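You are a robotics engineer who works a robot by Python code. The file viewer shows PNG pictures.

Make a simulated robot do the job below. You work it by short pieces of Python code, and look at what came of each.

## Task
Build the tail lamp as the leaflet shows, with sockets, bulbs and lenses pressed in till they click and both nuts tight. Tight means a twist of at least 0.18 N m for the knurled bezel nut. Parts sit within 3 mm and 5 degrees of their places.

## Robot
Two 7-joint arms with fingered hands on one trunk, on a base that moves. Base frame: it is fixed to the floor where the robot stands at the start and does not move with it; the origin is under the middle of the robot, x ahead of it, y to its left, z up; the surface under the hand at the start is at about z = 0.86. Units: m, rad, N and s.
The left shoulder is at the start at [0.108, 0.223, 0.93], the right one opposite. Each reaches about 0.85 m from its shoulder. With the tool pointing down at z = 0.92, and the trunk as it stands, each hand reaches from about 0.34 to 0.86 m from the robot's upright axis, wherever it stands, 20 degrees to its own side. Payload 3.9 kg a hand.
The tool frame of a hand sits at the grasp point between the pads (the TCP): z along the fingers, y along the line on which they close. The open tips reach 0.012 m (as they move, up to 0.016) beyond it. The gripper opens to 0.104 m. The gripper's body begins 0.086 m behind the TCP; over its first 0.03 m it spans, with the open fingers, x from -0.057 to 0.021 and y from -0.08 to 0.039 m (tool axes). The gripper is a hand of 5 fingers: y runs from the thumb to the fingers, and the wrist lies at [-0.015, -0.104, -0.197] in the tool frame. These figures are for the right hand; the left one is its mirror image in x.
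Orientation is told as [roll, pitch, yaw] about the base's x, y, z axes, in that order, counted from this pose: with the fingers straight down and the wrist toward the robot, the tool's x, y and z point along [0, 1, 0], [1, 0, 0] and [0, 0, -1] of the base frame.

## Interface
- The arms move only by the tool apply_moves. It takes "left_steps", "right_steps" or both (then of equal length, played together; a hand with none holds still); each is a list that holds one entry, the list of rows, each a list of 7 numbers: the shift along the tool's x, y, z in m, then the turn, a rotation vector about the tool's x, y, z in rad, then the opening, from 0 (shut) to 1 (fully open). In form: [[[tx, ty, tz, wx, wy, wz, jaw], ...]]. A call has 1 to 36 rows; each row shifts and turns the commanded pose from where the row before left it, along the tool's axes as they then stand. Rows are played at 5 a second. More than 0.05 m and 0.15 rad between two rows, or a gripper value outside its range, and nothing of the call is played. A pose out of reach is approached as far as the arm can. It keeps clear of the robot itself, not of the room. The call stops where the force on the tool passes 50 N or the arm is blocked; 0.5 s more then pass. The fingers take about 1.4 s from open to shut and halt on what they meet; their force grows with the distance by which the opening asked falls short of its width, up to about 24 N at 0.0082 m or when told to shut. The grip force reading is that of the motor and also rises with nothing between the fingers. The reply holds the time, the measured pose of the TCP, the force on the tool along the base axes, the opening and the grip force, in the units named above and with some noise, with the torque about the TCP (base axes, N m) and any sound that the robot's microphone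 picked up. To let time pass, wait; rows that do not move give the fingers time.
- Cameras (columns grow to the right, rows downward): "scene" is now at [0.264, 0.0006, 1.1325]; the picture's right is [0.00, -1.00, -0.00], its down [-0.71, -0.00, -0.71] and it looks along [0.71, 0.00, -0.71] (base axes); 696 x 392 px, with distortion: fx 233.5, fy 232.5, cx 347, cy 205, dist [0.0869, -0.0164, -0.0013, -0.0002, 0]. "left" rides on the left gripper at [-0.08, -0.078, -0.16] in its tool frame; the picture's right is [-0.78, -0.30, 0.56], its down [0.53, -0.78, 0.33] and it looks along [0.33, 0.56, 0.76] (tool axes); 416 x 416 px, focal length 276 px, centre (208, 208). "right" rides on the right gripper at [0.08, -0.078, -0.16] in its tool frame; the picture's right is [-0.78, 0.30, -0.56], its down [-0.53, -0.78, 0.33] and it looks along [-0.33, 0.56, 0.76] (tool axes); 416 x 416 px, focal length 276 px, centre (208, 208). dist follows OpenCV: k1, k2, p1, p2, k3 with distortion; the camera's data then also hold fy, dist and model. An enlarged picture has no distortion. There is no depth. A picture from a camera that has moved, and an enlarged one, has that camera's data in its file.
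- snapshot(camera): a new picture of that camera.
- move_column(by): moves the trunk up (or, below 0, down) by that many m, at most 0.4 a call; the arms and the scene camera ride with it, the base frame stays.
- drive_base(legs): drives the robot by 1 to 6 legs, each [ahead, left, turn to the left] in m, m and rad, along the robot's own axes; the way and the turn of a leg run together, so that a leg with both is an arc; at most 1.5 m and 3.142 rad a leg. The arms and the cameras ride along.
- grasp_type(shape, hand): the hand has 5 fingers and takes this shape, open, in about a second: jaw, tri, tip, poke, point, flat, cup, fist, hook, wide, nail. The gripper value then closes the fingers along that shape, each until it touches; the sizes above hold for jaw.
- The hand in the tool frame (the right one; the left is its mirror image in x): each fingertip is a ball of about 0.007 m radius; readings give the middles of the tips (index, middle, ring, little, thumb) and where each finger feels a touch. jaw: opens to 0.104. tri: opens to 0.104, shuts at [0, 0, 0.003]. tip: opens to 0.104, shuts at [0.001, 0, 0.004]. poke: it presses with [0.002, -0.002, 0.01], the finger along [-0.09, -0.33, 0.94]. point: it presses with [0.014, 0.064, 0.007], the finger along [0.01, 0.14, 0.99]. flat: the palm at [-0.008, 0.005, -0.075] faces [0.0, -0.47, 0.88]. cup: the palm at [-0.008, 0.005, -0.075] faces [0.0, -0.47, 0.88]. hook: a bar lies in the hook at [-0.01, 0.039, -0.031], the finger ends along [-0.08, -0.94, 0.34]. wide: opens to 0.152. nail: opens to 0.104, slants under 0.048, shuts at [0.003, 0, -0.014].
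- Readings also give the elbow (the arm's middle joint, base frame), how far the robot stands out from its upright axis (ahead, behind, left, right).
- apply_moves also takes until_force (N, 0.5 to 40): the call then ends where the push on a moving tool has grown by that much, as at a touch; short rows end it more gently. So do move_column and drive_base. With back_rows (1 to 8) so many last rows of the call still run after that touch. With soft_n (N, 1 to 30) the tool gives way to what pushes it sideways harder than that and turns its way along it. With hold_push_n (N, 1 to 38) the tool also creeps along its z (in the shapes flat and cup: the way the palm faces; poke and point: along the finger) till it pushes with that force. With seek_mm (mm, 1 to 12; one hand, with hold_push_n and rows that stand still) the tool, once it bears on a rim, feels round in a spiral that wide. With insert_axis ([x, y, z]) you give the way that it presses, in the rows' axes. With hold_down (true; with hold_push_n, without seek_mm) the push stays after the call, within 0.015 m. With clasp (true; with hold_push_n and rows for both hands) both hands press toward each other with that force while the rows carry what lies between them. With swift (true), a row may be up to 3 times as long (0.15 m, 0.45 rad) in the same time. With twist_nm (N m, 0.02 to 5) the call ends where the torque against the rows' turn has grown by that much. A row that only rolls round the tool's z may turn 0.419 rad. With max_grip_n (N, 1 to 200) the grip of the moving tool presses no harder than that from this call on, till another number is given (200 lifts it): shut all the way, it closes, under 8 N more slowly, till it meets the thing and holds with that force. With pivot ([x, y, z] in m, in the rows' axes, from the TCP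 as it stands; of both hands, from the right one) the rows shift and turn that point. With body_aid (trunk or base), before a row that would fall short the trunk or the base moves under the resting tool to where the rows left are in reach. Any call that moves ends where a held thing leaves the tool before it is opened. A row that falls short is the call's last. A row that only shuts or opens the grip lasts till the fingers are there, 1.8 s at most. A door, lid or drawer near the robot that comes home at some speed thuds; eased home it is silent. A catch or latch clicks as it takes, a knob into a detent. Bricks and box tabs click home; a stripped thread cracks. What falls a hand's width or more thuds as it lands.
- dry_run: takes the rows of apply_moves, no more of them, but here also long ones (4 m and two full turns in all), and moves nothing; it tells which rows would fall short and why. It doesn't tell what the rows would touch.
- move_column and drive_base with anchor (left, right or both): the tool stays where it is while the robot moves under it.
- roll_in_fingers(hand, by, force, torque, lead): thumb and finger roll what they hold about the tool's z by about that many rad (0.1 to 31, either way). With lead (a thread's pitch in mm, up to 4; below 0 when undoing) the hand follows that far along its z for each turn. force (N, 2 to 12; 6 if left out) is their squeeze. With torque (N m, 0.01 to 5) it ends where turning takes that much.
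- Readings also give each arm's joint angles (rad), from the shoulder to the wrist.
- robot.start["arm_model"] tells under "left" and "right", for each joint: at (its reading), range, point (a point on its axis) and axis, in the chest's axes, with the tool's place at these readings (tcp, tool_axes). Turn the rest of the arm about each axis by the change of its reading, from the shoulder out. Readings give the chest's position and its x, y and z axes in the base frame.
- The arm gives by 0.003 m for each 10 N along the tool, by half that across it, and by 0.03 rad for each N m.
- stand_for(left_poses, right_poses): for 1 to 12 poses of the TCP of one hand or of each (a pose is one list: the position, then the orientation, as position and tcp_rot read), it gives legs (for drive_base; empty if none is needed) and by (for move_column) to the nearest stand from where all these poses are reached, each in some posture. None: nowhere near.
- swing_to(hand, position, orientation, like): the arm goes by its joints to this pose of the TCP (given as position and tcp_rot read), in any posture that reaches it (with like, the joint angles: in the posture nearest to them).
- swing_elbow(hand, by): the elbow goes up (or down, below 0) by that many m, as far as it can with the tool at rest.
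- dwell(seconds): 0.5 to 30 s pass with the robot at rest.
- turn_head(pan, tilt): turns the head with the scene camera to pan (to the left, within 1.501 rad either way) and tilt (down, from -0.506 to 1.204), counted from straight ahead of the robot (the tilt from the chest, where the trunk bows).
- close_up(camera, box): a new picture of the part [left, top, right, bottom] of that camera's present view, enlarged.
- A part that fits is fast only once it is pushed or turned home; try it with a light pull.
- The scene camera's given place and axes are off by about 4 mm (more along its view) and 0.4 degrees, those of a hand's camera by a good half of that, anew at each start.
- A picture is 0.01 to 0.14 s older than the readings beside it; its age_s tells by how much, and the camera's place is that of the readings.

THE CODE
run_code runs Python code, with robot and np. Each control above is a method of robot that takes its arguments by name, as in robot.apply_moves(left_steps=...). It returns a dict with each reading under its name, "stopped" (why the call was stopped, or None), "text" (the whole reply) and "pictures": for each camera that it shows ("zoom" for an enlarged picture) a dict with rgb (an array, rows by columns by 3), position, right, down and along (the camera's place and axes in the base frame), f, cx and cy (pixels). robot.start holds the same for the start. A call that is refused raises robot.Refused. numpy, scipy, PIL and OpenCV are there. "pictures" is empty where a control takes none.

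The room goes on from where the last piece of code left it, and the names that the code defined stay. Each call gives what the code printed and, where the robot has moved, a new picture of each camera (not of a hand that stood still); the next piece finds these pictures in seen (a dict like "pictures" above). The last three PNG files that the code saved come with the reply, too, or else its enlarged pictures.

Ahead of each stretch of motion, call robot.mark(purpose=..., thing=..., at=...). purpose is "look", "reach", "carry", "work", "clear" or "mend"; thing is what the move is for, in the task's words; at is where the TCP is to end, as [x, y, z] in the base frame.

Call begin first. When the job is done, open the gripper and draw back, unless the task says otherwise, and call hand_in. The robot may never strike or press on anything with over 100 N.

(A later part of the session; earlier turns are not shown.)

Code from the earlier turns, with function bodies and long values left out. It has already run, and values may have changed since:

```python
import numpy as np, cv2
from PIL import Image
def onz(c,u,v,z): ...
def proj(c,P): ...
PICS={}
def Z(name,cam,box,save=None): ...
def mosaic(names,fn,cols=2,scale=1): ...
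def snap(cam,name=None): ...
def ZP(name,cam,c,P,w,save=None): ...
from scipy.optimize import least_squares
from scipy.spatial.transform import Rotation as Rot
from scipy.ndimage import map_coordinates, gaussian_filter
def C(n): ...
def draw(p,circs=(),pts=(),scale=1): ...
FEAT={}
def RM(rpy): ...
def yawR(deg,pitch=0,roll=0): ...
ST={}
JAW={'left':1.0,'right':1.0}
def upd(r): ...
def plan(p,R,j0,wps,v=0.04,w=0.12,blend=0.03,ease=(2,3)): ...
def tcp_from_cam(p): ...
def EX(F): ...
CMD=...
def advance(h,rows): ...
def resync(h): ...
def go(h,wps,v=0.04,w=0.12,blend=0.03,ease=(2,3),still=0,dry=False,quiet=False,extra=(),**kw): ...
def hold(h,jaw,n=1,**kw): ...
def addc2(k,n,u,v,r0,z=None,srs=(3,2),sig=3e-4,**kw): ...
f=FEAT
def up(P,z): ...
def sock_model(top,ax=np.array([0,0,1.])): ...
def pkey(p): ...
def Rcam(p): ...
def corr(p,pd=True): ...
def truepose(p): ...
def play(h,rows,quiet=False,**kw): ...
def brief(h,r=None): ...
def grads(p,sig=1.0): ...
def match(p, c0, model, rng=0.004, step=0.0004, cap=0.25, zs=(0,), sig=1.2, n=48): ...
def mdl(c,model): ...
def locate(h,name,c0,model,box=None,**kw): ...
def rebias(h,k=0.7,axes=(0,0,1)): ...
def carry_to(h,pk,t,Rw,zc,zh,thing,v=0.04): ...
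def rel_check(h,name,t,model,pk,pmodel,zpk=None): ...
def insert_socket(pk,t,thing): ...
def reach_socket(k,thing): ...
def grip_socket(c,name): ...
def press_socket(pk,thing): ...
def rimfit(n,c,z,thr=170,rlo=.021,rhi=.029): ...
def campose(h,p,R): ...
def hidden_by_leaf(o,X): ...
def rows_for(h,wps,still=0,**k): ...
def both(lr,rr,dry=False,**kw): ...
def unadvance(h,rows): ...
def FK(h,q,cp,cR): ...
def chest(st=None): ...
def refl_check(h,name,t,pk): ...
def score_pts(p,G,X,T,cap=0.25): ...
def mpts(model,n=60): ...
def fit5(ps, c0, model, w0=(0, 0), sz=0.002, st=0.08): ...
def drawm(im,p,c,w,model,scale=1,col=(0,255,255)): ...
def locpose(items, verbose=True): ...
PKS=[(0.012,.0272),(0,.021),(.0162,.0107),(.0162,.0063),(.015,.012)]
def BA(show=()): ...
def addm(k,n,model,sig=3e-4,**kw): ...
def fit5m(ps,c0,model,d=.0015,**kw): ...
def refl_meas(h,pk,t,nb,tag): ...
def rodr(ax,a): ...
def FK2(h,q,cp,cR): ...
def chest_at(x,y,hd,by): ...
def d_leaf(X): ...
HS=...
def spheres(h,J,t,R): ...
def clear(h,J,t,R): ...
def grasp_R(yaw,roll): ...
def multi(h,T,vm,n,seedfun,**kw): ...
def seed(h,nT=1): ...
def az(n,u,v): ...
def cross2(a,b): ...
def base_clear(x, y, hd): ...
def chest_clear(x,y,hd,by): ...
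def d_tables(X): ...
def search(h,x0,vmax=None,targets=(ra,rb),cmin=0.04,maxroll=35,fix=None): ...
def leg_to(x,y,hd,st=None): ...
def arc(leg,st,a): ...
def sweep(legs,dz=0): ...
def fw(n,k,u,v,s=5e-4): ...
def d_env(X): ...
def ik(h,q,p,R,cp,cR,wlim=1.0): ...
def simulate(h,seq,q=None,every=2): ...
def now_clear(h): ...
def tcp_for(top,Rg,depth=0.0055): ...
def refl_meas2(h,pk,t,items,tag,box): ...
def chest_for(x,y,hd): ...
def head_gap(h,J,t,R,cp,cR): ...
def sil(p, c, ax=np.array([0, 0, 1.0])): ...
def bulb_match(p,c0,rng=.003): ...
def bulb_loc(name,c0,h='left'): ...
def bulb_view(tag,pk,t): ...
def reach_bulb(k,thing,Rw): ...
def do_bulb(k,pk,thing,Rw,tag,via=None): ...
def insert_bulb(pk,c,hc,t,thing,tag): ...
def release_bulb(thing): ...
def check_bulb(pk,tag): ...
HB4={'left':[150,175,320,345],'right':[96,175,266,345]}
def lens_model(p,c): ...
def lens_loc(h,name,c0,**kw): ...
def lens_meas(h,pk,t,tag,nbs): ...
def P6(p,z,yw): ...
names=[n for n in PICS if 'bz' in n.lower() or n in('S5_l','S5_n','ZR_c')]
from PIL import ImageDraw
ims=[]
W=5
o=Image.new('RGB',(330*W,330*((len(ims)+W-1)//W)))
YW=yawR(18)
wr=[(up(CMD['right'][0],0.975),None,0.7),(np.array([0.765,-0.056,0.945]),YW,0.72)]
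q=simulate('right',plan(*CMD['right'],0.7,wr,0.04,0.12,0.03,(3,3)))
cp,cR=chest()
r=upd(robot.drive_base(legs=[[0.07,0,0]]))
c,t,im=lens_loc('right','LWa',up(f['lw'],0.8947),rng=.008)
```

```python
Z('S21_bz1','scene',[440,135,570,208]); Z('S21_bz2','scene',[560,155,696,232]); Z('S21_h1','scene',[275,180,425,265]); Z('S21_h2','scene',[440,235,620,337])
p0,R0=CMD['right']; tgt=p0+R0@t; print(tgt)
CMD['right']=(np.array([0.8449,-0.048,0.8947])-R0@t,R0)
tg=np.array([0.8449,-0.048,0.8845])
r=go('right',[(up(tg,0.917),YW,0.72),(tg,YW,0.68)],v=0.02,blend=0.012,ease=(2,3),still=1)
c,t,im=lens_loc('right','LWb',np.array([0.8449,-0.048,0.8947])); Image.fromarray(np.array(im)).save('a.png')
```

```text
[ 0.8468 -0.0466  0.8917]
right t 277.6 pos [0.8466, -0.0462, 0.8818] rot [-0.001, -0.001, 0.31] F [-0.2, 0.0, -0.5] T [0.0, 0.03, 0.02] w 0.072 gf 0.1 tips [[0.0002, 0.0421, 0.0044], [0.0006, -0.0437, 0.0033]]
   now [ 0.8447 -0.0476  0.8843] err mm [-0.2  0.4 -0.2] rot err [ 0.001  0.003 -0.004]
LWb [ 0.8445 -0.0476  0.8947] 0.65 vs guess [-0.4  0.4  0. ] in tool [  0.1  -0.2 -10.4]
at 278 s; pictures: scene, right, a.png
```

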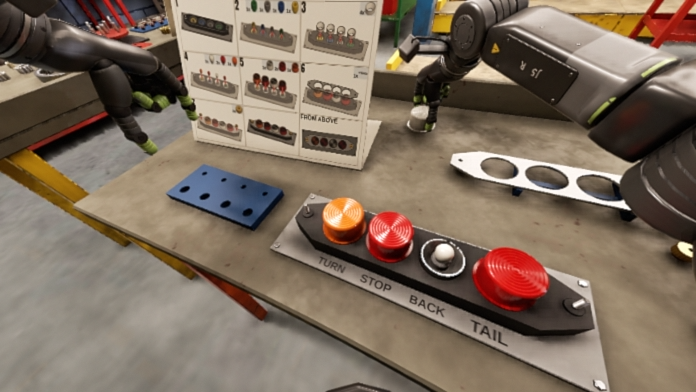

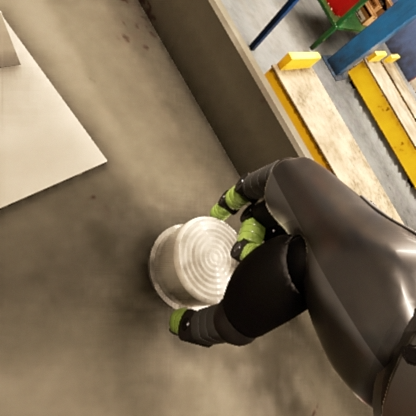

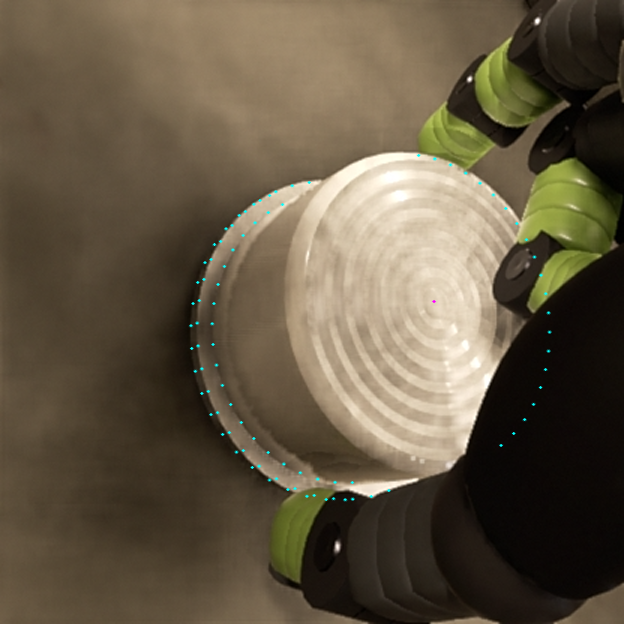

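```python
r=hold('right',0,1,max_grip_n=10)
c,t,im=lens_loc('right','LWc',np.array([0.8445,-0.0476,0.8947])); Image.fromarray(np.array(im)).save('a.png'); tR=t
for yw in(-5,-14,5):
    YRw=yawR(yw); off=YRw@tR; off[2]=0; tg=f['hw']-off
    wr=[(up(CMD['right'][0],0.945)+[-.012,-.004,0],YW,0),(np.array([0.70,-0.075,0.975]),None,0),(up(tg,0.98),YRw,0),(up(tg,0.962),YRw,0),(up(tg,0.92),YRw,0)]
    go('right',wr,v=0.04,blend=[0.04,0.04,0.02,0],ease=(3,4),dry=True)
simulate('right',plan(*CMD['right'],0,wr,0.04,0.12,[0.04,0.04,0.02,0],(3,4)),every=1)
```

```text
right t 279.4 pos [0.8466, -0.0463, 0.8818] rot [-0.001, -0.001, 0.31] F [1.3, 0.3, -0.2] T [0.01, -0.01, 0.04] w 0.051 gf 9.7 tips [[-0.0001, 0.0314, 0.0038], [0.0003, -0.0345, 0.0036]]
   | right_mean force: [0.15, 0.12, -0.14]
   | right_touch: [[0.0, 0.0286, 0.0045], -, -, -, [0.0, -0.0287, 0.0023]]
   now [ 0.8447 -0.0477  0.8842] err mm [-0.2  0.3 -0.3] rot err [ 0.001  0.003 -0.004]
LWc [ 0.8454 -0.0473  0.8947] 0.6 vs guess [0.9 0.3 0. ] in tool [  0.2   0.8 -10.5]
16 rows: every row is in reach
right fingertips at the last pose, as now bent (base frame): [[0.492, -0.064, 0.913], [0.456, -0.07, 0.97], [0.451, -0.086, 0.978], [0.45, -0.097, 0.984], [0.426, -0.058, 0.914]]
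16 rows: every row is in reach
right fingertips at the last pose, as now bent (base frame): [[0.491, -0.069, 0.913], [0.454, -0.069, 0.97], [0.448, -0.084, 0.978], [0.445, -0.094, 0.984], [0.427, -0.053, 0.914]]
16 rows: every row is in reach
right fingertips at the last pose, as now bent (base frame): [[0.492, -0.059, 0.913], [0.457, -0.071, 0.97], [0.456, -0.087, 0.978], [0.457, -0.098, 0.984], [0.427, -0.064, 0.914]]
0 [ 0.843 -0.049  0.894] err 0.0 q [ 2.   0.1 -1.5  0.8 -1.7  1.1 -2.8] elb [ 0.49 -0.25  1.04] env 0.025 7 tips 0.062 tab 0.055 0.083
1 [ 0.839 -0.05   0.913] err 0.0 q [ 2.   0.2 -1.5  0.8 -1.7  1.2 -2.8] elb [ 0.49 -0.25  1.05] env 0.031 7 tips 0.066 tab 0.074 0.085
2 [ 0.824 -0.053  0.938] err 0.0 q [ 2.   0.2 -1.5  0.9 -1.7  1.2 -2.8] elb [ 0.49 -0.27  1.06] env 0.048 7 tips 0.079 tab 0.099 0.087
3 [ 0.79  -0.059  0.955] err 0.0 q [ 2.1  0.3 -1.5  1.1 -1.7  1.3 -2.6] elb [ 0.48 -0.3   1.08] env 0.079 7 tips 0.112 tab 0.116 0.09
4 [ 0.753 -0.066  0.963] err 0.0 q [ 2.1  0.4 -1.5  1.3 -1.7  1.3 -2.5] elb [ 0.47 -0.33  1.08] env 0.096 0 tips 0.122 tab 0.124 0.091
5 [ 0.715 -0.072  0.971] err 0.0 q [ 2.2  0.5 -1.5  1.5 -1.7  1.4 -2.3] elb [ 0.45 -0.35  1.09] env 0.1 3 tips 0.116 tab 0.132 0.093
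6 [ 0.676 -0.073  0.975] err 0.0 q [ 2.2  0.5 -1.5  1.6 -1.7  1.4 -2.2] elb [ 0.44 -0.37  1.1 ] env 0.108 2 tips 0.117 tab 0.136 0.095
7 [ 0.637 -0.072  0.976] err 0.0 q [ 2.2  0.6 -1.5  1.8 -1.7  1.5 -2.1] elb [ 0.43 -0.38  1.1 ] env 0.118 2 tips 0.124 tab 0.137 0.096
8 [ 0.598 -0.07   0.977] err 0.0 q [ 2.3  0.6 -1.5  1.9 -1.7  1.5 -2. ] elb [ 0.43 -0.39  1.11] env 0.135 2 tips 0.139 tab 0.138 0.098
9 [ 0.559 -0.067  0.978] err 0.0 q [ 2.3  0.6 -1.4  2.  -1.7  1.6 -1.8] elb [ 0.42 -0.39  1.12] env 0.158 2 tips 0.16 tab 0.139 0.1
10 [ 0.52  -0.065  0.979] err 0.0 q [ 2.3  0.6 -1.4  2.2 -1.6  1.6 -1.7] elb [ 0.41 -0.39  1.13] env 0.184 2 tips 0.184 tab 0.14 0.103
11 [ 0.481 -0.063  0.98 ] err 0.0 q [ 2.4  0.6 -1.4  2.3 -1.5  1.7 -1.6] elb [ 0.41 -0.39  1.14] env 0.212 2 tips 0.212 tab 0.141 0.106
12 [ 0.459 -0.062  0.967] err 0.0 q [ 2.4  0.6 -1.4  2.3 -1.5  1.7 -1.5] elb [ 0.41 -0.38  1.15] env 0.224 2 tips 0.223 tab 0.128 0.106
13 [ 0.459 -0.062  0.943] err 0.0 q [ 2.4  0.6 -1.4  2.4 -1.6  1.6 -1.4] elb [ 0.42 -0.38  1.14] env 0.215 2 tips 0.215 tab 0.104 0.104
14 [ 0.459 -0.062  0.928] err 0.0 q [ 2.3  0.6 -1.4  2.4 -1.6  1.6 -1.4] elb [ 0.42 -0.38  1.13] env 0.21 2 tips 0.21 tab 0.089 0.103
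15 [ 0.459 -0.062  0.92 ] err 0.0 q [ 2.3  0.6 -1.5  2.4 -1.7  1.6 -1.4] elb [ 0.42 -0.38  1.13] env 0.207 2 tips 0.208 tab 0.081 0.102
at 279 s; pictures: scene, right, a.png
```

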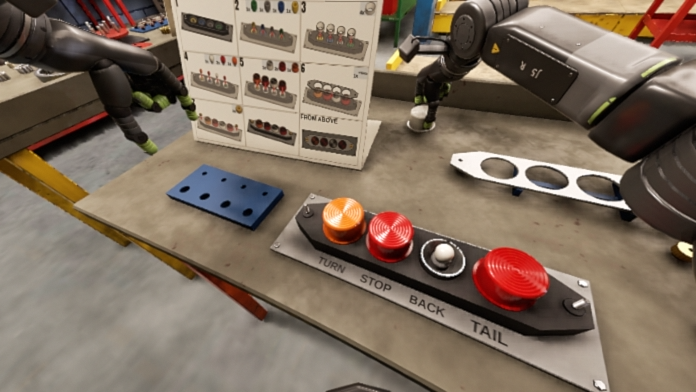

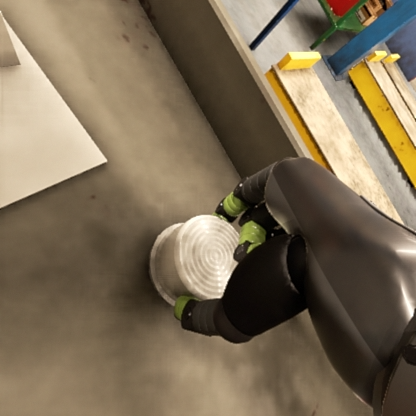

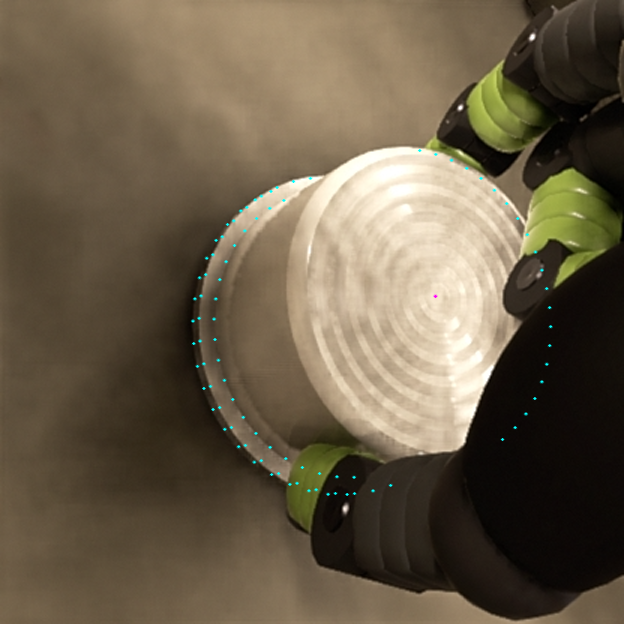

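```python
YRw=yawR(5); off=YRw@tR; off[2]=0; tg=f['hw']-off
robot.mark(purpose='carry',thing='white lens to the BACK pocket',at=[float(x) for x in up(tg,0.924)])
wr=[(up(CMD['right'][0],0.945)+[-.012,-.004,0],YW,0),(np.array([0.70,-0.075,0.968]),None,0),(up(tg,0.972)+[.03,-.003,0],YRw,0),(up(tg,0.963),YRw,0)]
r=go('right',wr,v=0.04,blend=[0.04,0.04,0.02],ease=(3,4),still=1)
pr=snap('right'); 
pz=corr(Z('RWa','right',HB4['right'])); tp,R=tcp_from_cam(PICS['RWa'])
LT=[(-.0347,.032),(-.0317,.032),(-.0012,.0283)]
c0=up(f['hb'],.9349); p1=corr(ZP('RWa0','right',corr(pr),up(f['hb'],.92),150))
cc,s=match(p1,c0,lens_model(p1,c0)); print('STOP lens seen at',(cc-c0)*1000,s)
print('lens - pocket',(tp+R@tR-(cc-c0)-f['hw'])*1000)
mosaic([drawm(draw(pz,mdl(f['hw']+(cc-c0),PKS[:1]),pts=proj(pz,tp+R@tR),scale=1.5),pz,tp+R@tR,np.zeros(3),LT,1.5,(255,0,255)),drawm(draw(p1,pts=proj(p1,cc),scale=1.5),p1,cc,np.zeros(3),LT,1.5)],'a.png')
```

```text
right t 282.9 pos [0.4613, -0.0627, 0.96] rot [-0.003, 0.002, 0.09] F [-0.2, -0.4, -0.3] T [0.05, 0.01, -0.01] w 0.0506 gf 9.9 tips [[-0.0001, 0.0314, 0.0038], [0.0003, -0.0345, 0.0036]]
   | right_touch: [[-0.0001, 0.0283, 0.0037], -, -, -, [0.0002, -0.029, 0.0029]]
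   now [ 0.4597 -0.0619  0.9625] err mm [ 0.8  0.2 -0.5] rot err [-0.003  0.001  0.005]
STOP lens seen at [-1.4  0.4  0. ] 0.7957595666296856
lens - pocket [ 2.1649 -0.1399 84.7848]
at 283 s; pictures: scene, right, a.png
```

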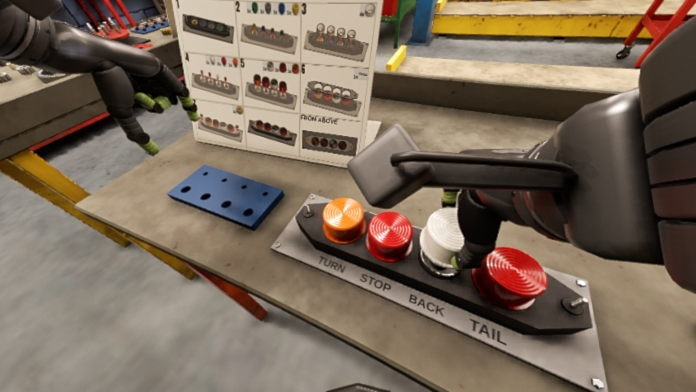

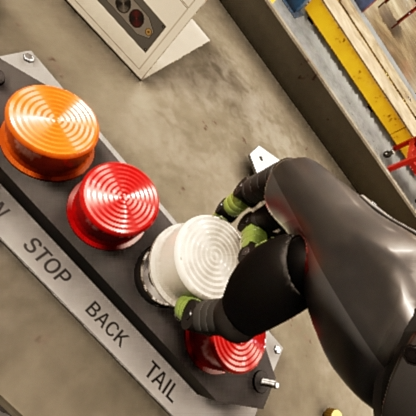

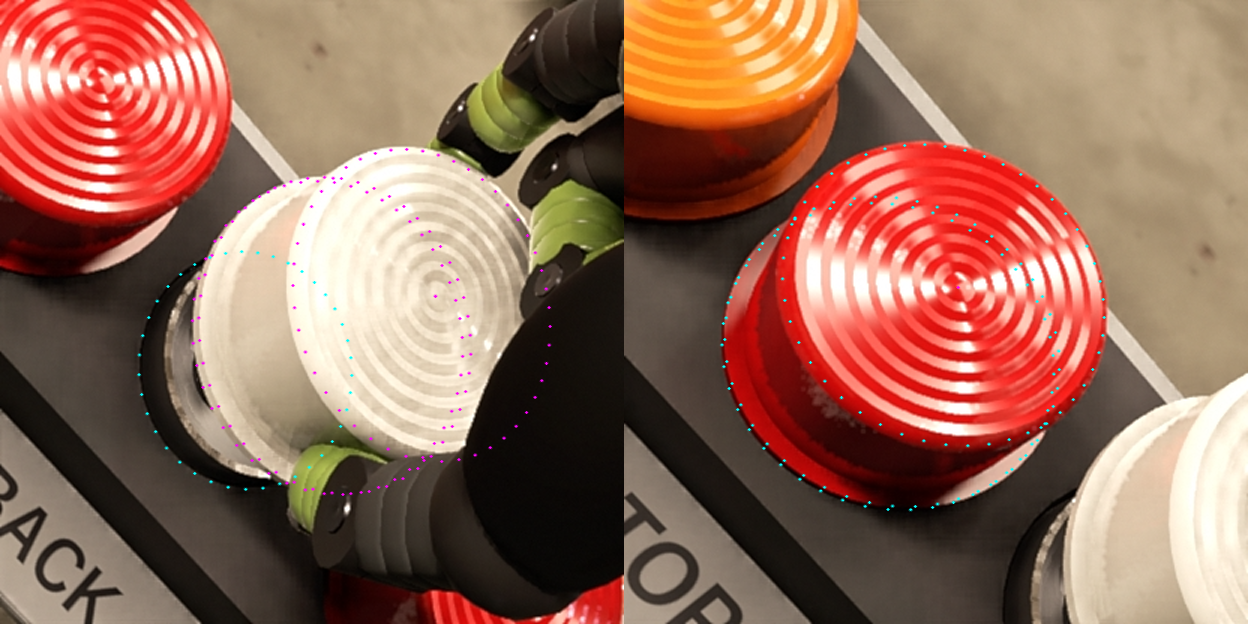

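```python
p=CMD['right'][0]+[-0.002,0.0001,0]
robot.mark(purpose='work',thing='white lens into the BACK pocket',at=[float(x) for x in up(p,0.9235)])
r=go('right',[(up(p,0.955),None,0),(up(p,0.919),None,0)],v=0.005,ease=(1,2),until_force=12)
print(r.get('heard'),CMD['right'][0])
```

```text
right t 285.4 pos [0.4588, -0.0616, 0.9198] rot [-0.001, 0.002, 0.09] F [1.0, -1.4, 8.1] T [-0.02, 0.1, -0.03] w 0.0511 gf 9.8 tips [[0.0007, 0.0334, 0.0046], [-0.0015, -0.0328, 0.0034]]
   | right_touch: [[-0.0001, 0.0288, 0.0039], -, -, -, [-0.0012, -0.0285, 0.0031]]
   | heard: snap
   now [ 0.4579 -0.0606  0.9223] err mm [1.  1.4 3.3] rot err [0.    0.002 0.004]
snap [ 0.457 -0.062  0.919]
at 285 s; pictures: scene, right
```

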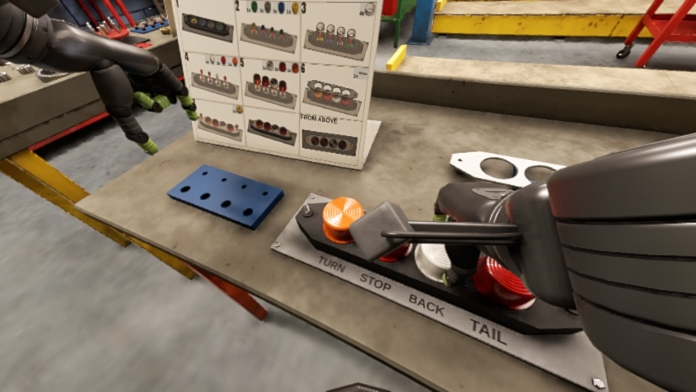

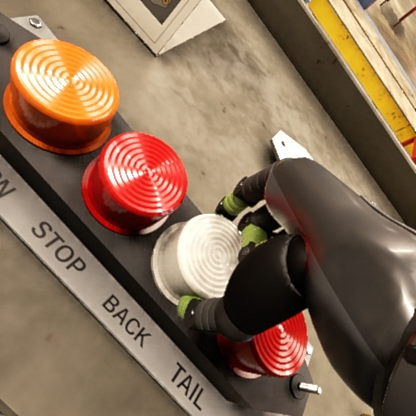

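```python
r=go('right',[(np.array([0.4576,-0.0614,0.9250]),None,0)],v=0.004,ease=(0,0),still=3)
print(r.get('heard'))
print({k:np.round(v,4).tolist() for k,v in FEAT.items()})
```

```text
right t 286.4 pos [0.459, -0.0625, 0.922] rot [-0.004, 0.006, 0.095] F [1.7, -0.8, -3.7] T [-0.02, 0.08, 0.03] w 0.0507 gf 9.7 tips [[0.0007, 0.0334, 0.0046], [-0.0011, -0.034, 0.0029]]
   | right_mean force: [1.41, -0.65, -2.25]
   | right_touch: [[-0.0005, 0.0285, 0.0039], -, -, -, [-0.0006, -0.0277, 0.0027]]
   now [ 0.4585 -0.0613  0.9235] err mm [ 0.9  0.1 -1.5] rot err [-0.004  0.007  0.006]
None
{'b1': [0.5725, 0.1527, 0.8702], 'b2': [0.464, 0.1807, 0.8702], 'b3': [0.4727, -0.2365, 0.8702], 'b4': [0.3644, -0.2089, 0.8702], 'c1': [0.5413, 0.097, 0.8997], 'c2': [0.4998, 0.1556, 0.8996], 'c3': [0.4652, 0.1169, 0.8997], 'c4': [0.4368, -0.2119, 0.8997], 'c5': [0.4077, -0.2043, 0.8997], 'hb': [0.4771, 0.0059, 0.8882], 'hg': [0.4424, -0.1297, 0.8882], 'hw': [0.4597, -0.0619, 0.8882], 'hy': [0.4944, 0.0737, 0.8882], 'sb': [0.5535, 0.3996, 0.8917], 'sg': [0.5411, 0.3512, 0.8918], 'studL': [0.5106, 0.1367, 0.9216], 'studR': [0.4262, -0.1927, 0.9216], 'sw': [0.5162, 0.2541, 0.8918], 'sy': [0.5286, 0.3026, 0.8918], 'trayA': [0.5767, 0.2129, 0.8759], 'trayB': [0.4888, 0.2351, 0.8759], 'bo': [0.5623, 0.242, 0.8902], 'br1': [0.5748, 0.2904, 0.8902], 'br2': [0.5874, 0.3389, 0.8902], 'bw': [0.5997, 0.3871, 0.8904], 'c0': [0.5289, 0.1484, 0.8997], 'trayC': [0.5383, 0.4278, 0.8752], 'ti1': [0.5508, 0.2929, 0.9388], 'tt1': [0.5009, 0.3051, 0.9394], 'bzL': [0.6932, -0.1164, 0.8813], 'lo': [0.7529, -0.395, 0.8947], 'lr1': [0.6692, -0.0203, 0.8947], 'lr2': [0.8068, -0.2501, 0.8947], 'lw': [0.8444, -0.0478, 0.8947], 'n2': [0.4385, -0.3466, 0.8755], 'r1': [0.5321, -0.254, 0.8821], 'r2': [0.572, 0.4902,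 0.8821], 'n1': [0.5403, -0.3723, 0.8754], 'ty': [0.4944, 0.0736, 0.9045], 'tb': [0.4772, 0.0059, 0.9048], 'tw': [0.4598, -0.0619, 0.9047], 'tg': [0.4423, -0.1297, 0.9047], 'ti2': [0.5711, -0.2589, 0.9003], 'tt2': [0.4914, -0.2448, 0.9022], 'rA': [0.9534, 0.2118, 0.8821], 'rB': [0.9789, 0.2951, 0.8821]}
at 286 s; pictures: scene
```

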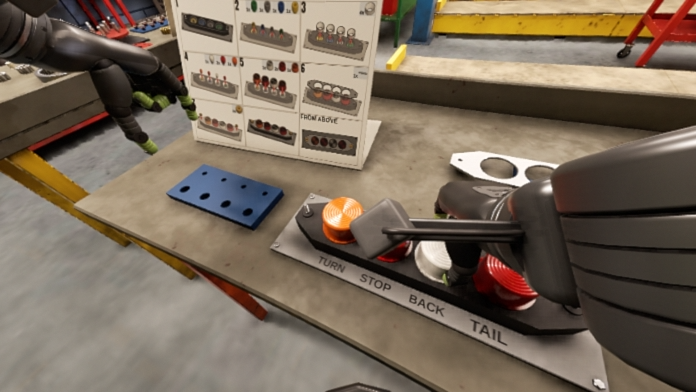

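```python
p=C('R1_bz')
cs=[onz(p,u,v,.8813) for u,v in[(40,49),(121,18),(236,82),(25,192),(101,66)]]
print(np.round(cs,4))
p=C('R4_bz2'); k=416/330
cs2=[onz(p,(u-990)*k,(v-990)*k,.8813) for u,v in[(1224,1226),(1260,1214),(1204,1121)]]; print(np.round(cs2,4))
a,b=cs[4],cs2[0]; print(np.linalg.norm(a-b),(a+b)/2,np.degrees(np.arctan2(*(a-b)[1::-1]))-90)
u=(a-b)/np.linalg.norm(a-b); v=np.array([u[1],-u[0],0]); m=(a+b)/2
print([((c-m)@u,(c-m)@v) for c in cs+cs2])
# housing outline
hc=(f['studL']+f['studR'])/2; hu=(f['studL']-f['studR'])/np.linalg.norm(f['studL']-f['studR']); hv=np.array([hu[1],-hu[0],0]); print(hc,np.degrees(np.arctan2(hu[1],hu[0]))-90)
print([(k,round((f[k]-hc)@hu,4),round((f[k]-hc)@hv,4)) for k in('c0','c1','c2','c3','c4','c5','hy','hb','hw','hg')])
```

```text
[[ 0.6825 -0.0962  0.8813]
 [ 0.7114 -0.1049  0.8813]
 [ 0.7236 -0.1555  0.8813]
 [ 0.647  -0.1366  0.8813]
 [ 0.6931 -0.1162  0.8813]]
[[ 0.6091 -0.4465  0.8813]
 [ 0.62   -0.4662  0.8813]
 [ 0.6548 -0.4266  0.8813]]
0.34075106522650134 [ 0.6511 -0.2814  0.8813] -14.276710258181396
[(np.float64(0.18720853111829602), np.float64(-0.01522963361486636)), (np.float64(0.18592757669879723), np.float64(0.01496336326610257)), (np.float64(0.13981756618326996), np.float64(0.03929885907046787)), (np.float64(0.1392827036266378), np.float64(-0.039656581007701815)), (np.float64(0.17037553261325072), np.float64(-5.482335322104511e-18)), (np.float64(-0.17037553261325067), np.float64(-8.206997912638225e-18)), (np.float64(-0.18680065076381153), np.float64(0.015440600981833513)), (np.float64(-0.13981786907524119), np.float64(0.03944099440922861))]
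[ 0.4684 -0.028   0.9216] -14.362815659739283
[('c0', np.float64(0.1859), np.float64(0.0148)), ('c1', np.float64(0.1392), np.float64(0.0396)), ('c2', np.float64(0.1856), np.float64(-0.0152)), ('c3', np.float64(0.1396), np.float64(-0.039)), ('c4', np.float64(-0.186), np.float64(0.015)), ('c5', np.float64(-0.1858), np.float64(-0.0151)), ('hy', np.float64(0.105), np.float64(-0.0)), ('hb', np.float64(0.035), np.float64(-0.0)), ('hw', np.float64(-0.0349), np.float64(0.0)), ('hg', np.float64(-0.1049), np.float64(-0.0))]
at 286 s; pictures: none, as the robot has not moved
```

```python
def bz_pts(w=0.0395,L=0.186,we=0.015,Lt=0.1395,rb=0.0305,rs=0.004,n=40):
    X=[];T=[]
    poly=[(L,-we),(L,we),(Lt,w),(-Lt,w),(-L,we),(-L,-we),(-Lt,-w),(Lt,-w),(L,-we)]
    for (a0,b0),(a1,b1) in zip(poly,poly[1:]):
        k=60 if abs(a1-a0)>.2 else 10
        for s in (np.arange(k)+.5)/k:
            X.append([a0+s*(a1-a0),b0+s*(b1-b0),0]); d=np.array([a1-a0,b1-b0,0]); T.append(d/np.linalg.norm(d))
    for c,r,k in[(.105,rb,n),(.035,rb,n),(-.035,rb,n),(-.105,rb,n),(.17,rs,12),(-.17,rs,12)]:
        for a in np.arange(k)/k*2*np.pi:
            X.append([c+r*np.cos(a),r*np.sin(a),0]); T.append([np.sin(a),-np.cos(a),0])
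    return np.array(X),np.array(T)
def bz_R(yaw):   # columns: long axis (to the left), across (ahead), up
    a=np.radians(yaw); return np.array([[-np.sin(a),np.cos(a),0],[np.cos(a),np.sin(a),0],[0,0,1.]]).T
def bz_draw(p,c,Rb,scale=1,th=None,col=(0,255,255),im=None,**kw):
    X,T=bz_pts(**kw)
    if im is None: im=draw(p,scale=scale)
    for dz,cl in ((0,col),)+(((-th,(255,0,255)),) if th else ()):
        W=c+(X+[0,0,dz])@Rb.T
        ok=(W-p['position'])@p['along']>0.01
        for q in proj(p,W[ok]):
            if abs(q).max()<5000: cv2.circle(im,tuple(int(x) for x in np.round(((q+.5)*scale-.5)*16)),14,cl,-1,cv2.LINE_AA,4)
    return im
BZc=np.array([0.6511,-0.2814,0.8813]); BZR=bz_R(-14.3)
mosaic([bz_draw(C(n),BZc,BZR,1.3,0.004) for n in('R1_bz','R2_bz2','R3_bz2','R4_bz2','L9_bz','L9_bz2')],'a.png',3)
mosaic([bz_draw(C(n),BZc,BZR,1.2,0.004) for n in('S21_bz1','S21_bz2','S20_bz1','S20_bz2')],'b.png',2)
```

```text
at 286 s; pictures: a.png, b.png
```

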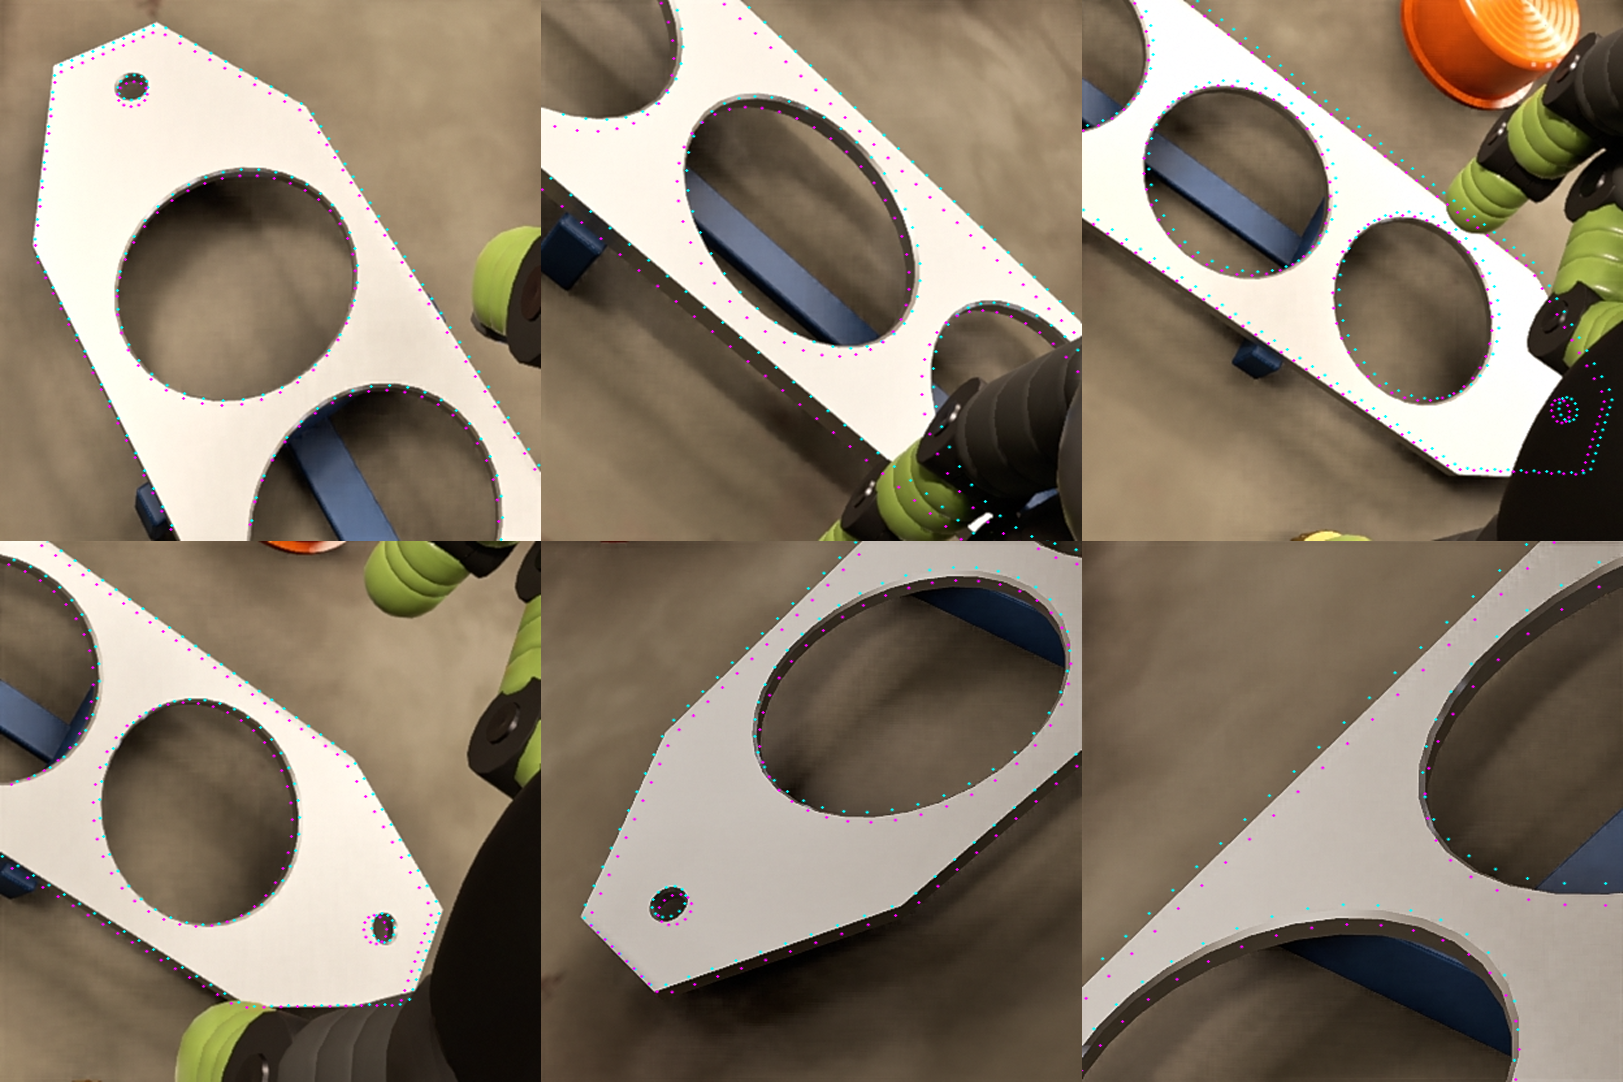

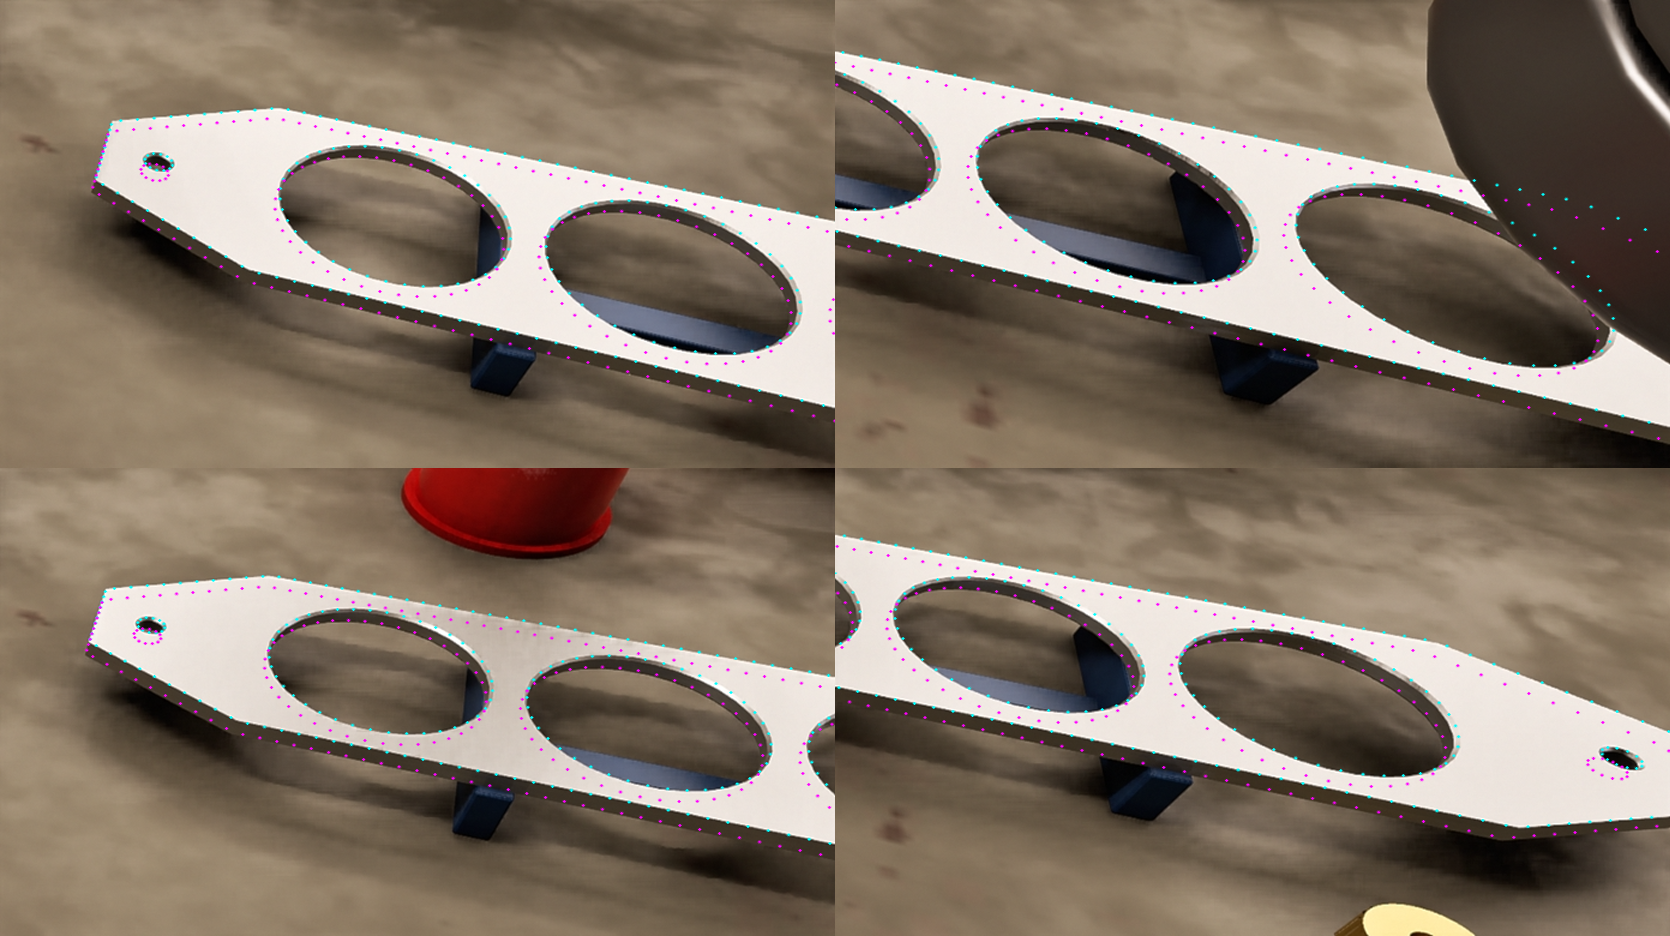

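```python
YB=yawR(-14.3); BZc=np.array([0.6510,-0.2813,0.8815]); HC=np.array([0.4684,-0.0280,0.9072])
JAW['right']=0.7
w1=[(up(CMD['right'][0],0.97),None,0.7),(up(BZc,0.955),YB,1.0),(up(BZc,0.935),YB,1.0)]
w2=[(up(BZc,0.883),YB,1),(up(BZc,0.955),YB,0),(up(HC,0.955),YB,0),(up(HC,0.908),YB,0)]
go('right',w1+w2,dry=True,v=0.045,blend=[.03,.02,0,0,.03,0.01])
q=simulate('right',plan(*CMD['right'],0.7,w1+w2,0.045,0.12,[.03,.02,0,0,.03,0.01],(3,3)))
JAW['right']=0
```

```text
21 rows: every row is in reach
right fingertips at the last pose, as now bent (base frame): [[0.502, -0.035, 0.901], [0.466, -0.036, 0.964], [0.459, -0.05, 0.971], [0.455, -0.062, 0.975], [0.437, -0.02, 0.902]]
0 [ 0.458 -0.061  0.936] err 0.0 q [ 2.3  0.6 -1.4  2.4 -1.6  1.6 -1.4] elb [ 0.42 -0.38  1.14] env 0.213 2 tips 0.213 tab 0.097 0.104
2 [ 0.478 -0.085  0.968] err 0.0 q [ 2.4  0.6 -1.4  2.3 -1.6  1.7 -1.5] elb [ 0.4  -0.4   1.14] env 0.225 2 tips 0.225 tab 0.129 0.105
4 [ 0.534 -0.149  0.964] err 0.0 q [ 2.3  0.8 -1.5  2.2 -1.7  1.7 -1.7] elb [ 0.38 -0.45  1.1 ] env 0.241 2 tips 0.242 tab 0.125 0.1
6 [ 0.591 -0.213  0.96 ] err 0.0 q [ 2.3  0.9 -1.5  2.1 -1.8  1.6 -1.9] elb [ 0.36 -0.48  1.08] env 0.251 2 tips 0.26 tab 0.121 0.097
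8 [ 0.647 -0.277  0.955] err 0.0 q [ 2.2  1.  -1.6  1.9 -1.8  1.5 -2.1] elb [ 0.35 -0.49  1.07] env 0.182 2 tips 0.189 tab 0.116 0.094
10 [ 0.651 -0.281  0.894] err 0.0 q [ 2.1  1.  -1.6  1.9 -1.9  1.4 -2. ] elb [ 0.35 -0.49  1.04] env 0.166 2 tips 0.182 tab 0.055 0.088
12 [ 0.63  -0.253  0.955] err 0.0 q [ 2.2  1.  -1.6  1.9 -1.8  1.6 -2. ] elb [ 0.36 -0.48  1.07] env 0.203 2 tips 0.211 tab 0.116 0.095
14 [ 0.58  -0.183  0.955] err 0.0 q [ 2.3  0.8 -1.5  2.1 -1.8  1.7 -1.7] elb [ 0.38 -0.45  1.09] env 0.252 7 tips 0.262 tab 0.116 0.098
16 [ 0.53  -0.114  0.955] err 0.0 q [ 2.3  0.6 -1.5  2.2 -1.7  1.8 -1.4] elb [ 0.41 -0.4   1.12] env 0.221 2 tips 0.22 tab 0.116 0.102
18 [ 0.481 -0.045  0.955] err 0.0 q [ 2.4  0.4 -1.5  2.2 -1.5  1.8 -1.1] elb [ 0.43 -0.33  1.16] env 0.204 2 tips 0.202 tab 0.116 0.107
20 [ 0.468 -0.028  0.919] err 0.0 q [ 2.3  0.3 -1.5  2.3 -1.6  1.8 -1. ] elb [ 0.45 -0.31  1.15] env 0.191 2 tips 0.189 tab 0.08 0.106
21 [ 0.468 -0.028  0.908] err 0.0 q [ 2.3  0.3 -1.5  2.3 -1.6  1.8 -1. ] elb [ 0.45 -0.31  1.14] env 0.187 2 tips 0.187 tab 0.069 0.105
at 286 s; pictures: scene
```

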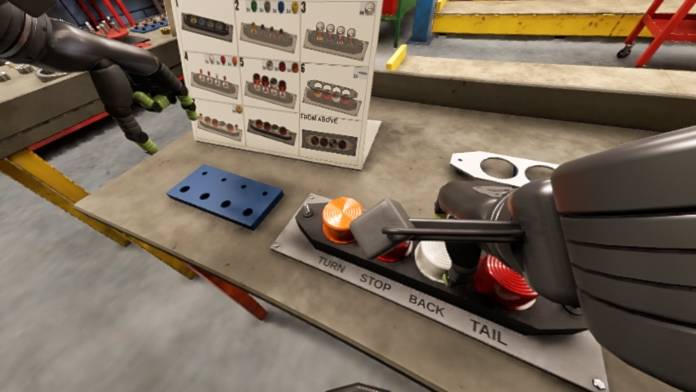

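```python
robot.mark(purpose='clear',thing='white lens on BACK',at=[0.4576,-0.0614,0.97])
r=play('right',[[0,0,0.0012,0,0,0,0.3],[0,0,0,0,0,0,0.7]]); print(r.get('heard'))
robot.mark(purpose='reach',thing='bezel',at=[0.651,-0.2813,0.883])
w1=[(up(CMD['right'][0],0.97),None,0.7),(up(BZc,0.955),YB,1.0),(up(BZc,0.925),YB,1.0)]
r=go('right',w1,v=0.04,blend=[.03,.03],ease=(3,4)); print(r.get('heard'))
r=upd(robot.grasp_type(shape='tri',hand='right')); JAW['right']=1.0; print(r['right_fingertips'],r['right_grip_width'],r['right_position'])
Z('BZa','right',[0,60,300,360]); Z('S22_h1','scene',[275,180,425,265]); Z('S22_h2','scene',[410,215,620,335])
mosaic([bz_draw(C('BZa'),BZc,BZR,1.5,rb=.0303)],'a.png',1)
mosaic(['S22_h1','S22_h2'],'b.png',2,1.2)
```

```text
right t 288.1 pos [0.4577, -0.0612, 0.9211] rot [-0.003, 0.001, 0.093] F [-1.4, 0.9, 0.9] T [0.0, 0.01, 0.03] w 0.0754 gf 0.2 tips [[0.0006, 0.0426, 0.0037], [0.0004, -0.0452, 0.0033]]
   now [ 0.4568 -0.0602  0.924 ] err mm [-0.8  1.2  0.2] rot err [-0.002  0.004  0.005]
None
right t 291.3 pos [0.6522, -0.2808, 0.9216] rot [0.004, 0.0, -0.25] F [0.1, -0.1, -0.4] T [-0.02, -0.02, 0.01] w 0.0982 gf 0.0 tips [[-0.0006, 0.057, 0.0036], [0.0, -0.0602, 0.0012]]
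   now [ 0.6518 -0.2811  0.9238] err mm [ 0.8  0.2 -1.2] rot err [ 0.003 -0.     0.001]
None
[[0.0091, 0.0537, 0.0042], [-0.0091, 0.0534, 0.0046], [-0.0257, -0.0068, -0.0552], [-0.0362, -0.0084, -0.0616], [0.0005, -0.0581, 0.0022]] 0.0973 [0.6523, -0.2807, 0.922]
at 293 s; pictures: scene, right, a.png, b.png
```

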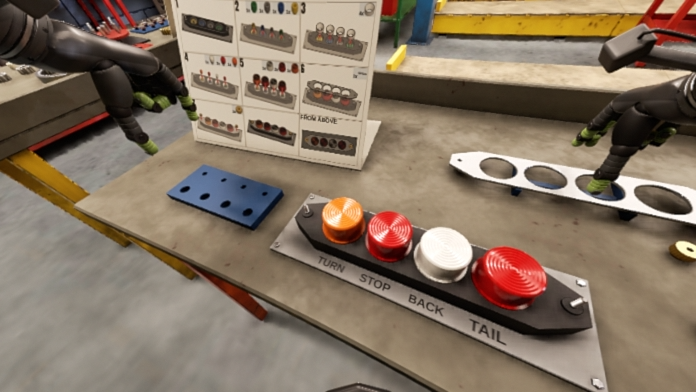

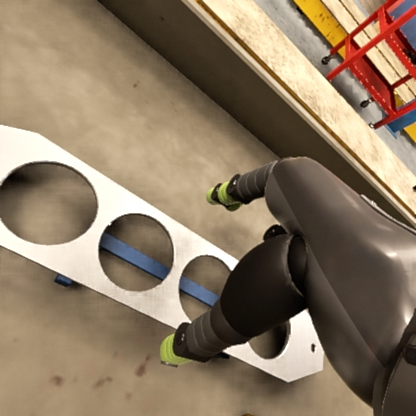

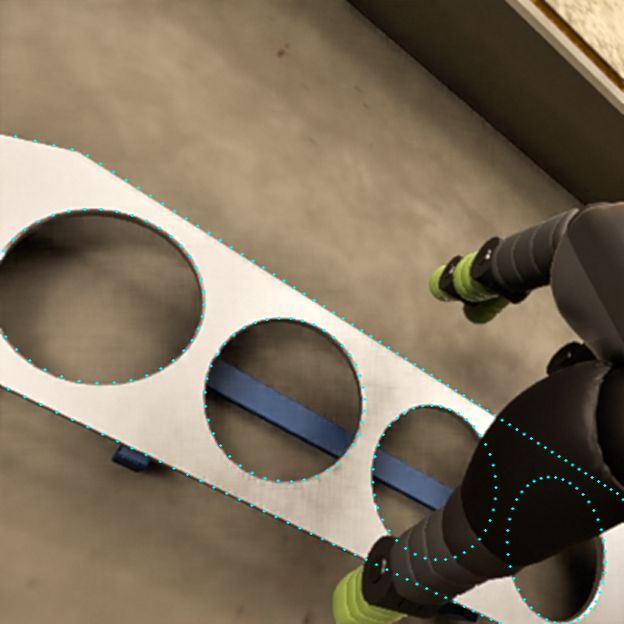

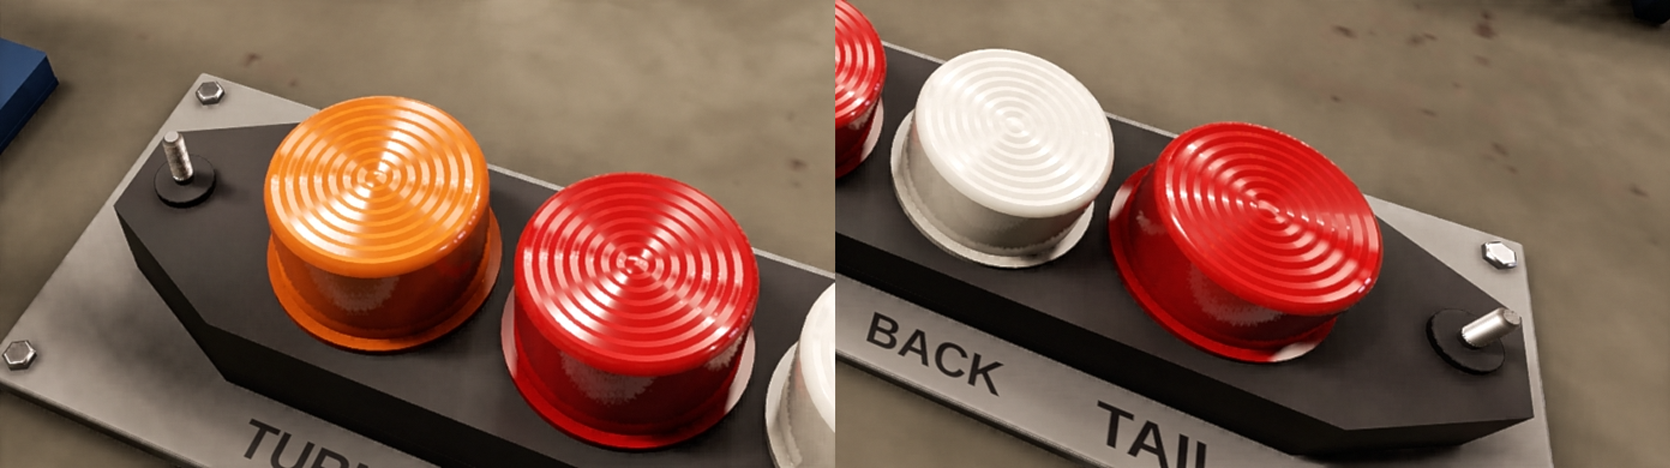

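```python
def bz_fit(ps,c0,R0,free=(1,1,1,1,1,1),prior=(.003,.003,.003,.02,.05,.02),rb=.0303,masks=None,verbose=True):
    X,T=bz_pts(rb=rb,rs=.004); x=np.zeros(6); fr=np.array(free,bool)
    G=[grads(p,1.0) for p in ps]
    def pose_(x): return c0+R0@x[:3],R0@Rot.from_rotvec(x[3:]).as_matrix()
    for it,rng in enumerate((.003,.002,.0012,.0008,.0006)):
        c,Rb=pose_(x); obs=[]
        for k,(p,(gx,gy)) in enumerate(zip(ps,G)):
            W=c+X@Rb.T; dep=(W-p['position'])@p['along']; uv=proj(p,W); t=proj(p,W+1e-4*T@Rb.T)-uv; t/=np.linalg.norm(t,axis=1)[:,None]
            n=np.stack([t[:,1],-t[:,0]],1)
            inw=proj(p,W+1e-4*np.cross([0,0,1.],T)@Rb.T)-uv; n*=np.sign((n*inw).sum(1))[:,None]
            H,Wd=gx.shape[:2]; ok=(dep>.02)&(uv[:,0]>6)&(uv[:,0]<Wd-6)&(uv[:,1]>6)&(uv[:,1]<H-6)
            s=np.linspace(-1,1,41)[None]*(rng*p['f']/np.maximum(dep,.02))[:,None]
            Q=uv[:,None]+s[...,None]*n[:,None]
            g=sum(map_coordinates(gx[...,j],[Q[...,1],Q[...,0]],order=1)*n[:,0:1]+map_coordinates(gy[...,j],[Q[...,1],Q[...,0]],order=1)*n[:,1:2] for j in range(3))
            j=g.argmax(1); gm=g.max(1); ok&=(j>0)&(j<40)&(gm>1.2)
            q=Q[np.arange(len(Q)),j]; qi=q+n*(0.0015*p['f']/np.maximum(dep,.02))[:,None]
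            col=np.stack([map_coordinates(p['rgb'][...,j].astype(float),[qi[:,1],qi[:,0]],order=1) for j in range(3)],1)
            ok&=(col.min(1)>95)&(col.min(1)>0.75*col.max(1))
            obs.append((p,X[ok],q[ok],n[ok],dep[ok]))
        def res(y):
            xx=x.copy(); xx[fr]=y; c,Rb=pose_(xx)
            return np.concatenate([((proj(p,c+Xo@Rb.T)-q)*n).sum(1)*d/p['f']/3e-4 for p,Xo,q,n,d in obs if len(Xo)]+[xx/np.array(prior)])
        s=least_squares(res,x[fr],x_scale=1e-3,loss='soft_l1'); x[fr]=s.x
    c,Rb=pose_(x)
    if verbose: print('n',[len(o[1]) for o in obs],'med res mm',(np.median(abs(s.fun[:-6]))*.3).round(2),'x',(x[:3]*1000).round(1),np.degrees(x[3:]).round(2))
    return c,Rb
# which side is 'inside'?
X,T=bz_pts(); print(X[0],np.cross([0,0,1.],T)[0],X[200],np.cross([0,0,1.],T)[200], np.linalg.det(BZR))
```

```text
[ 0.186  -0.0135  0.    ] [-1.  0.  0.] [0.0745 0.     0.    ] [-1.  0.  0.] -0.9999999999999999
at 293 s; pictures: none, as the robot has not moved
```

```python
def bz_R(yaw):
    a=np.radians(yaw); return np.array([[-np.sin(a),np.cos(a),0],[-np.cos(a),-np.sin(a),0],[0,0,1.]]).T
BZR=bz_R(-14.3)
def bz_yaw(Rb): return np.degrees(np.arctan2(Rb[1,0],Rb[0,0]))-90
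for ns in(['BZa'],['S21_bz1','S21_bz2'],['S20_bz1','S20_bz2'],['R1_bz','R4_bz1','R4_bz2']):
    c,Rb=bz_fit([C(n) for n in ns],BZc,BZR,free=(1,1,0,0,0,1)); print(ns,c,bz_yaw(Rb))
c,Rb=bz_fit([C(n) for n in ['BZa','S21_bz1','S21_bz2','S20_bz1','S20_bz2','R1_bz','R4_bz1','R4_bz2','L9_bz','R2_bz2','L5_bz','L5_bz2']],BZc,BZR); print(c,bz_yaw(Rb))
c,Rb=bz_fit([C('BZa')],BZc,BZR,free=(1,1,0,0,0,1)); tp,R=tcp_from_cam(PICS['BZa']); print('in tool',R.T@(c-tp))
```

```text
n [149] med res mm 0.18 x [0.1 0.5 0. ] [0.   0.   0.07]
['BZa'] [ 0.6506 -0.281   0.8815] -14.23249690915928
n [158, 135] med res mm 0.17 x [0.4 0.3 0. ] [ 0.    0.   -0.04]
['S21_bz1', 'S21_bz2'] [ 0.6508 -0.2808  0.8815] -14.34091790648715
n [159, 148] med res mm 0.18 x [0.2 0.4 0. ] [ 0.    0.   -0.04]
['S20_bz1', 'S20_bz2'] [ 0.6506 -0.281   0.8815] -14.337408145261591
n [95, 88, 126] med res mm 0.22 x [-0.2 -0.3  0. ] [0.   0.   0.03]
['R1_bz', 'R4_bz1', 'R4_bz2'] [ 0.6512 -0.2816  0.8815] -14.2735845064974
n [154, 170, 140, 167, 146, 127, 49, 97, 75, 89, 53, 80] med res mm 0.24 x [ 0.1 -0.2 -0.6] [ 0.12 -0.04  0.11]
[ 0.6513 -0.2813  0.8809] -14.191706845943557
n [149] med res mm 0.18 x [0.1 0.5 0. ] [0.   0.   0.07]
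in tool [-0.0006 -0.0013  0.0426]
at 293 s; pictures: none, as the robot has not moved
```

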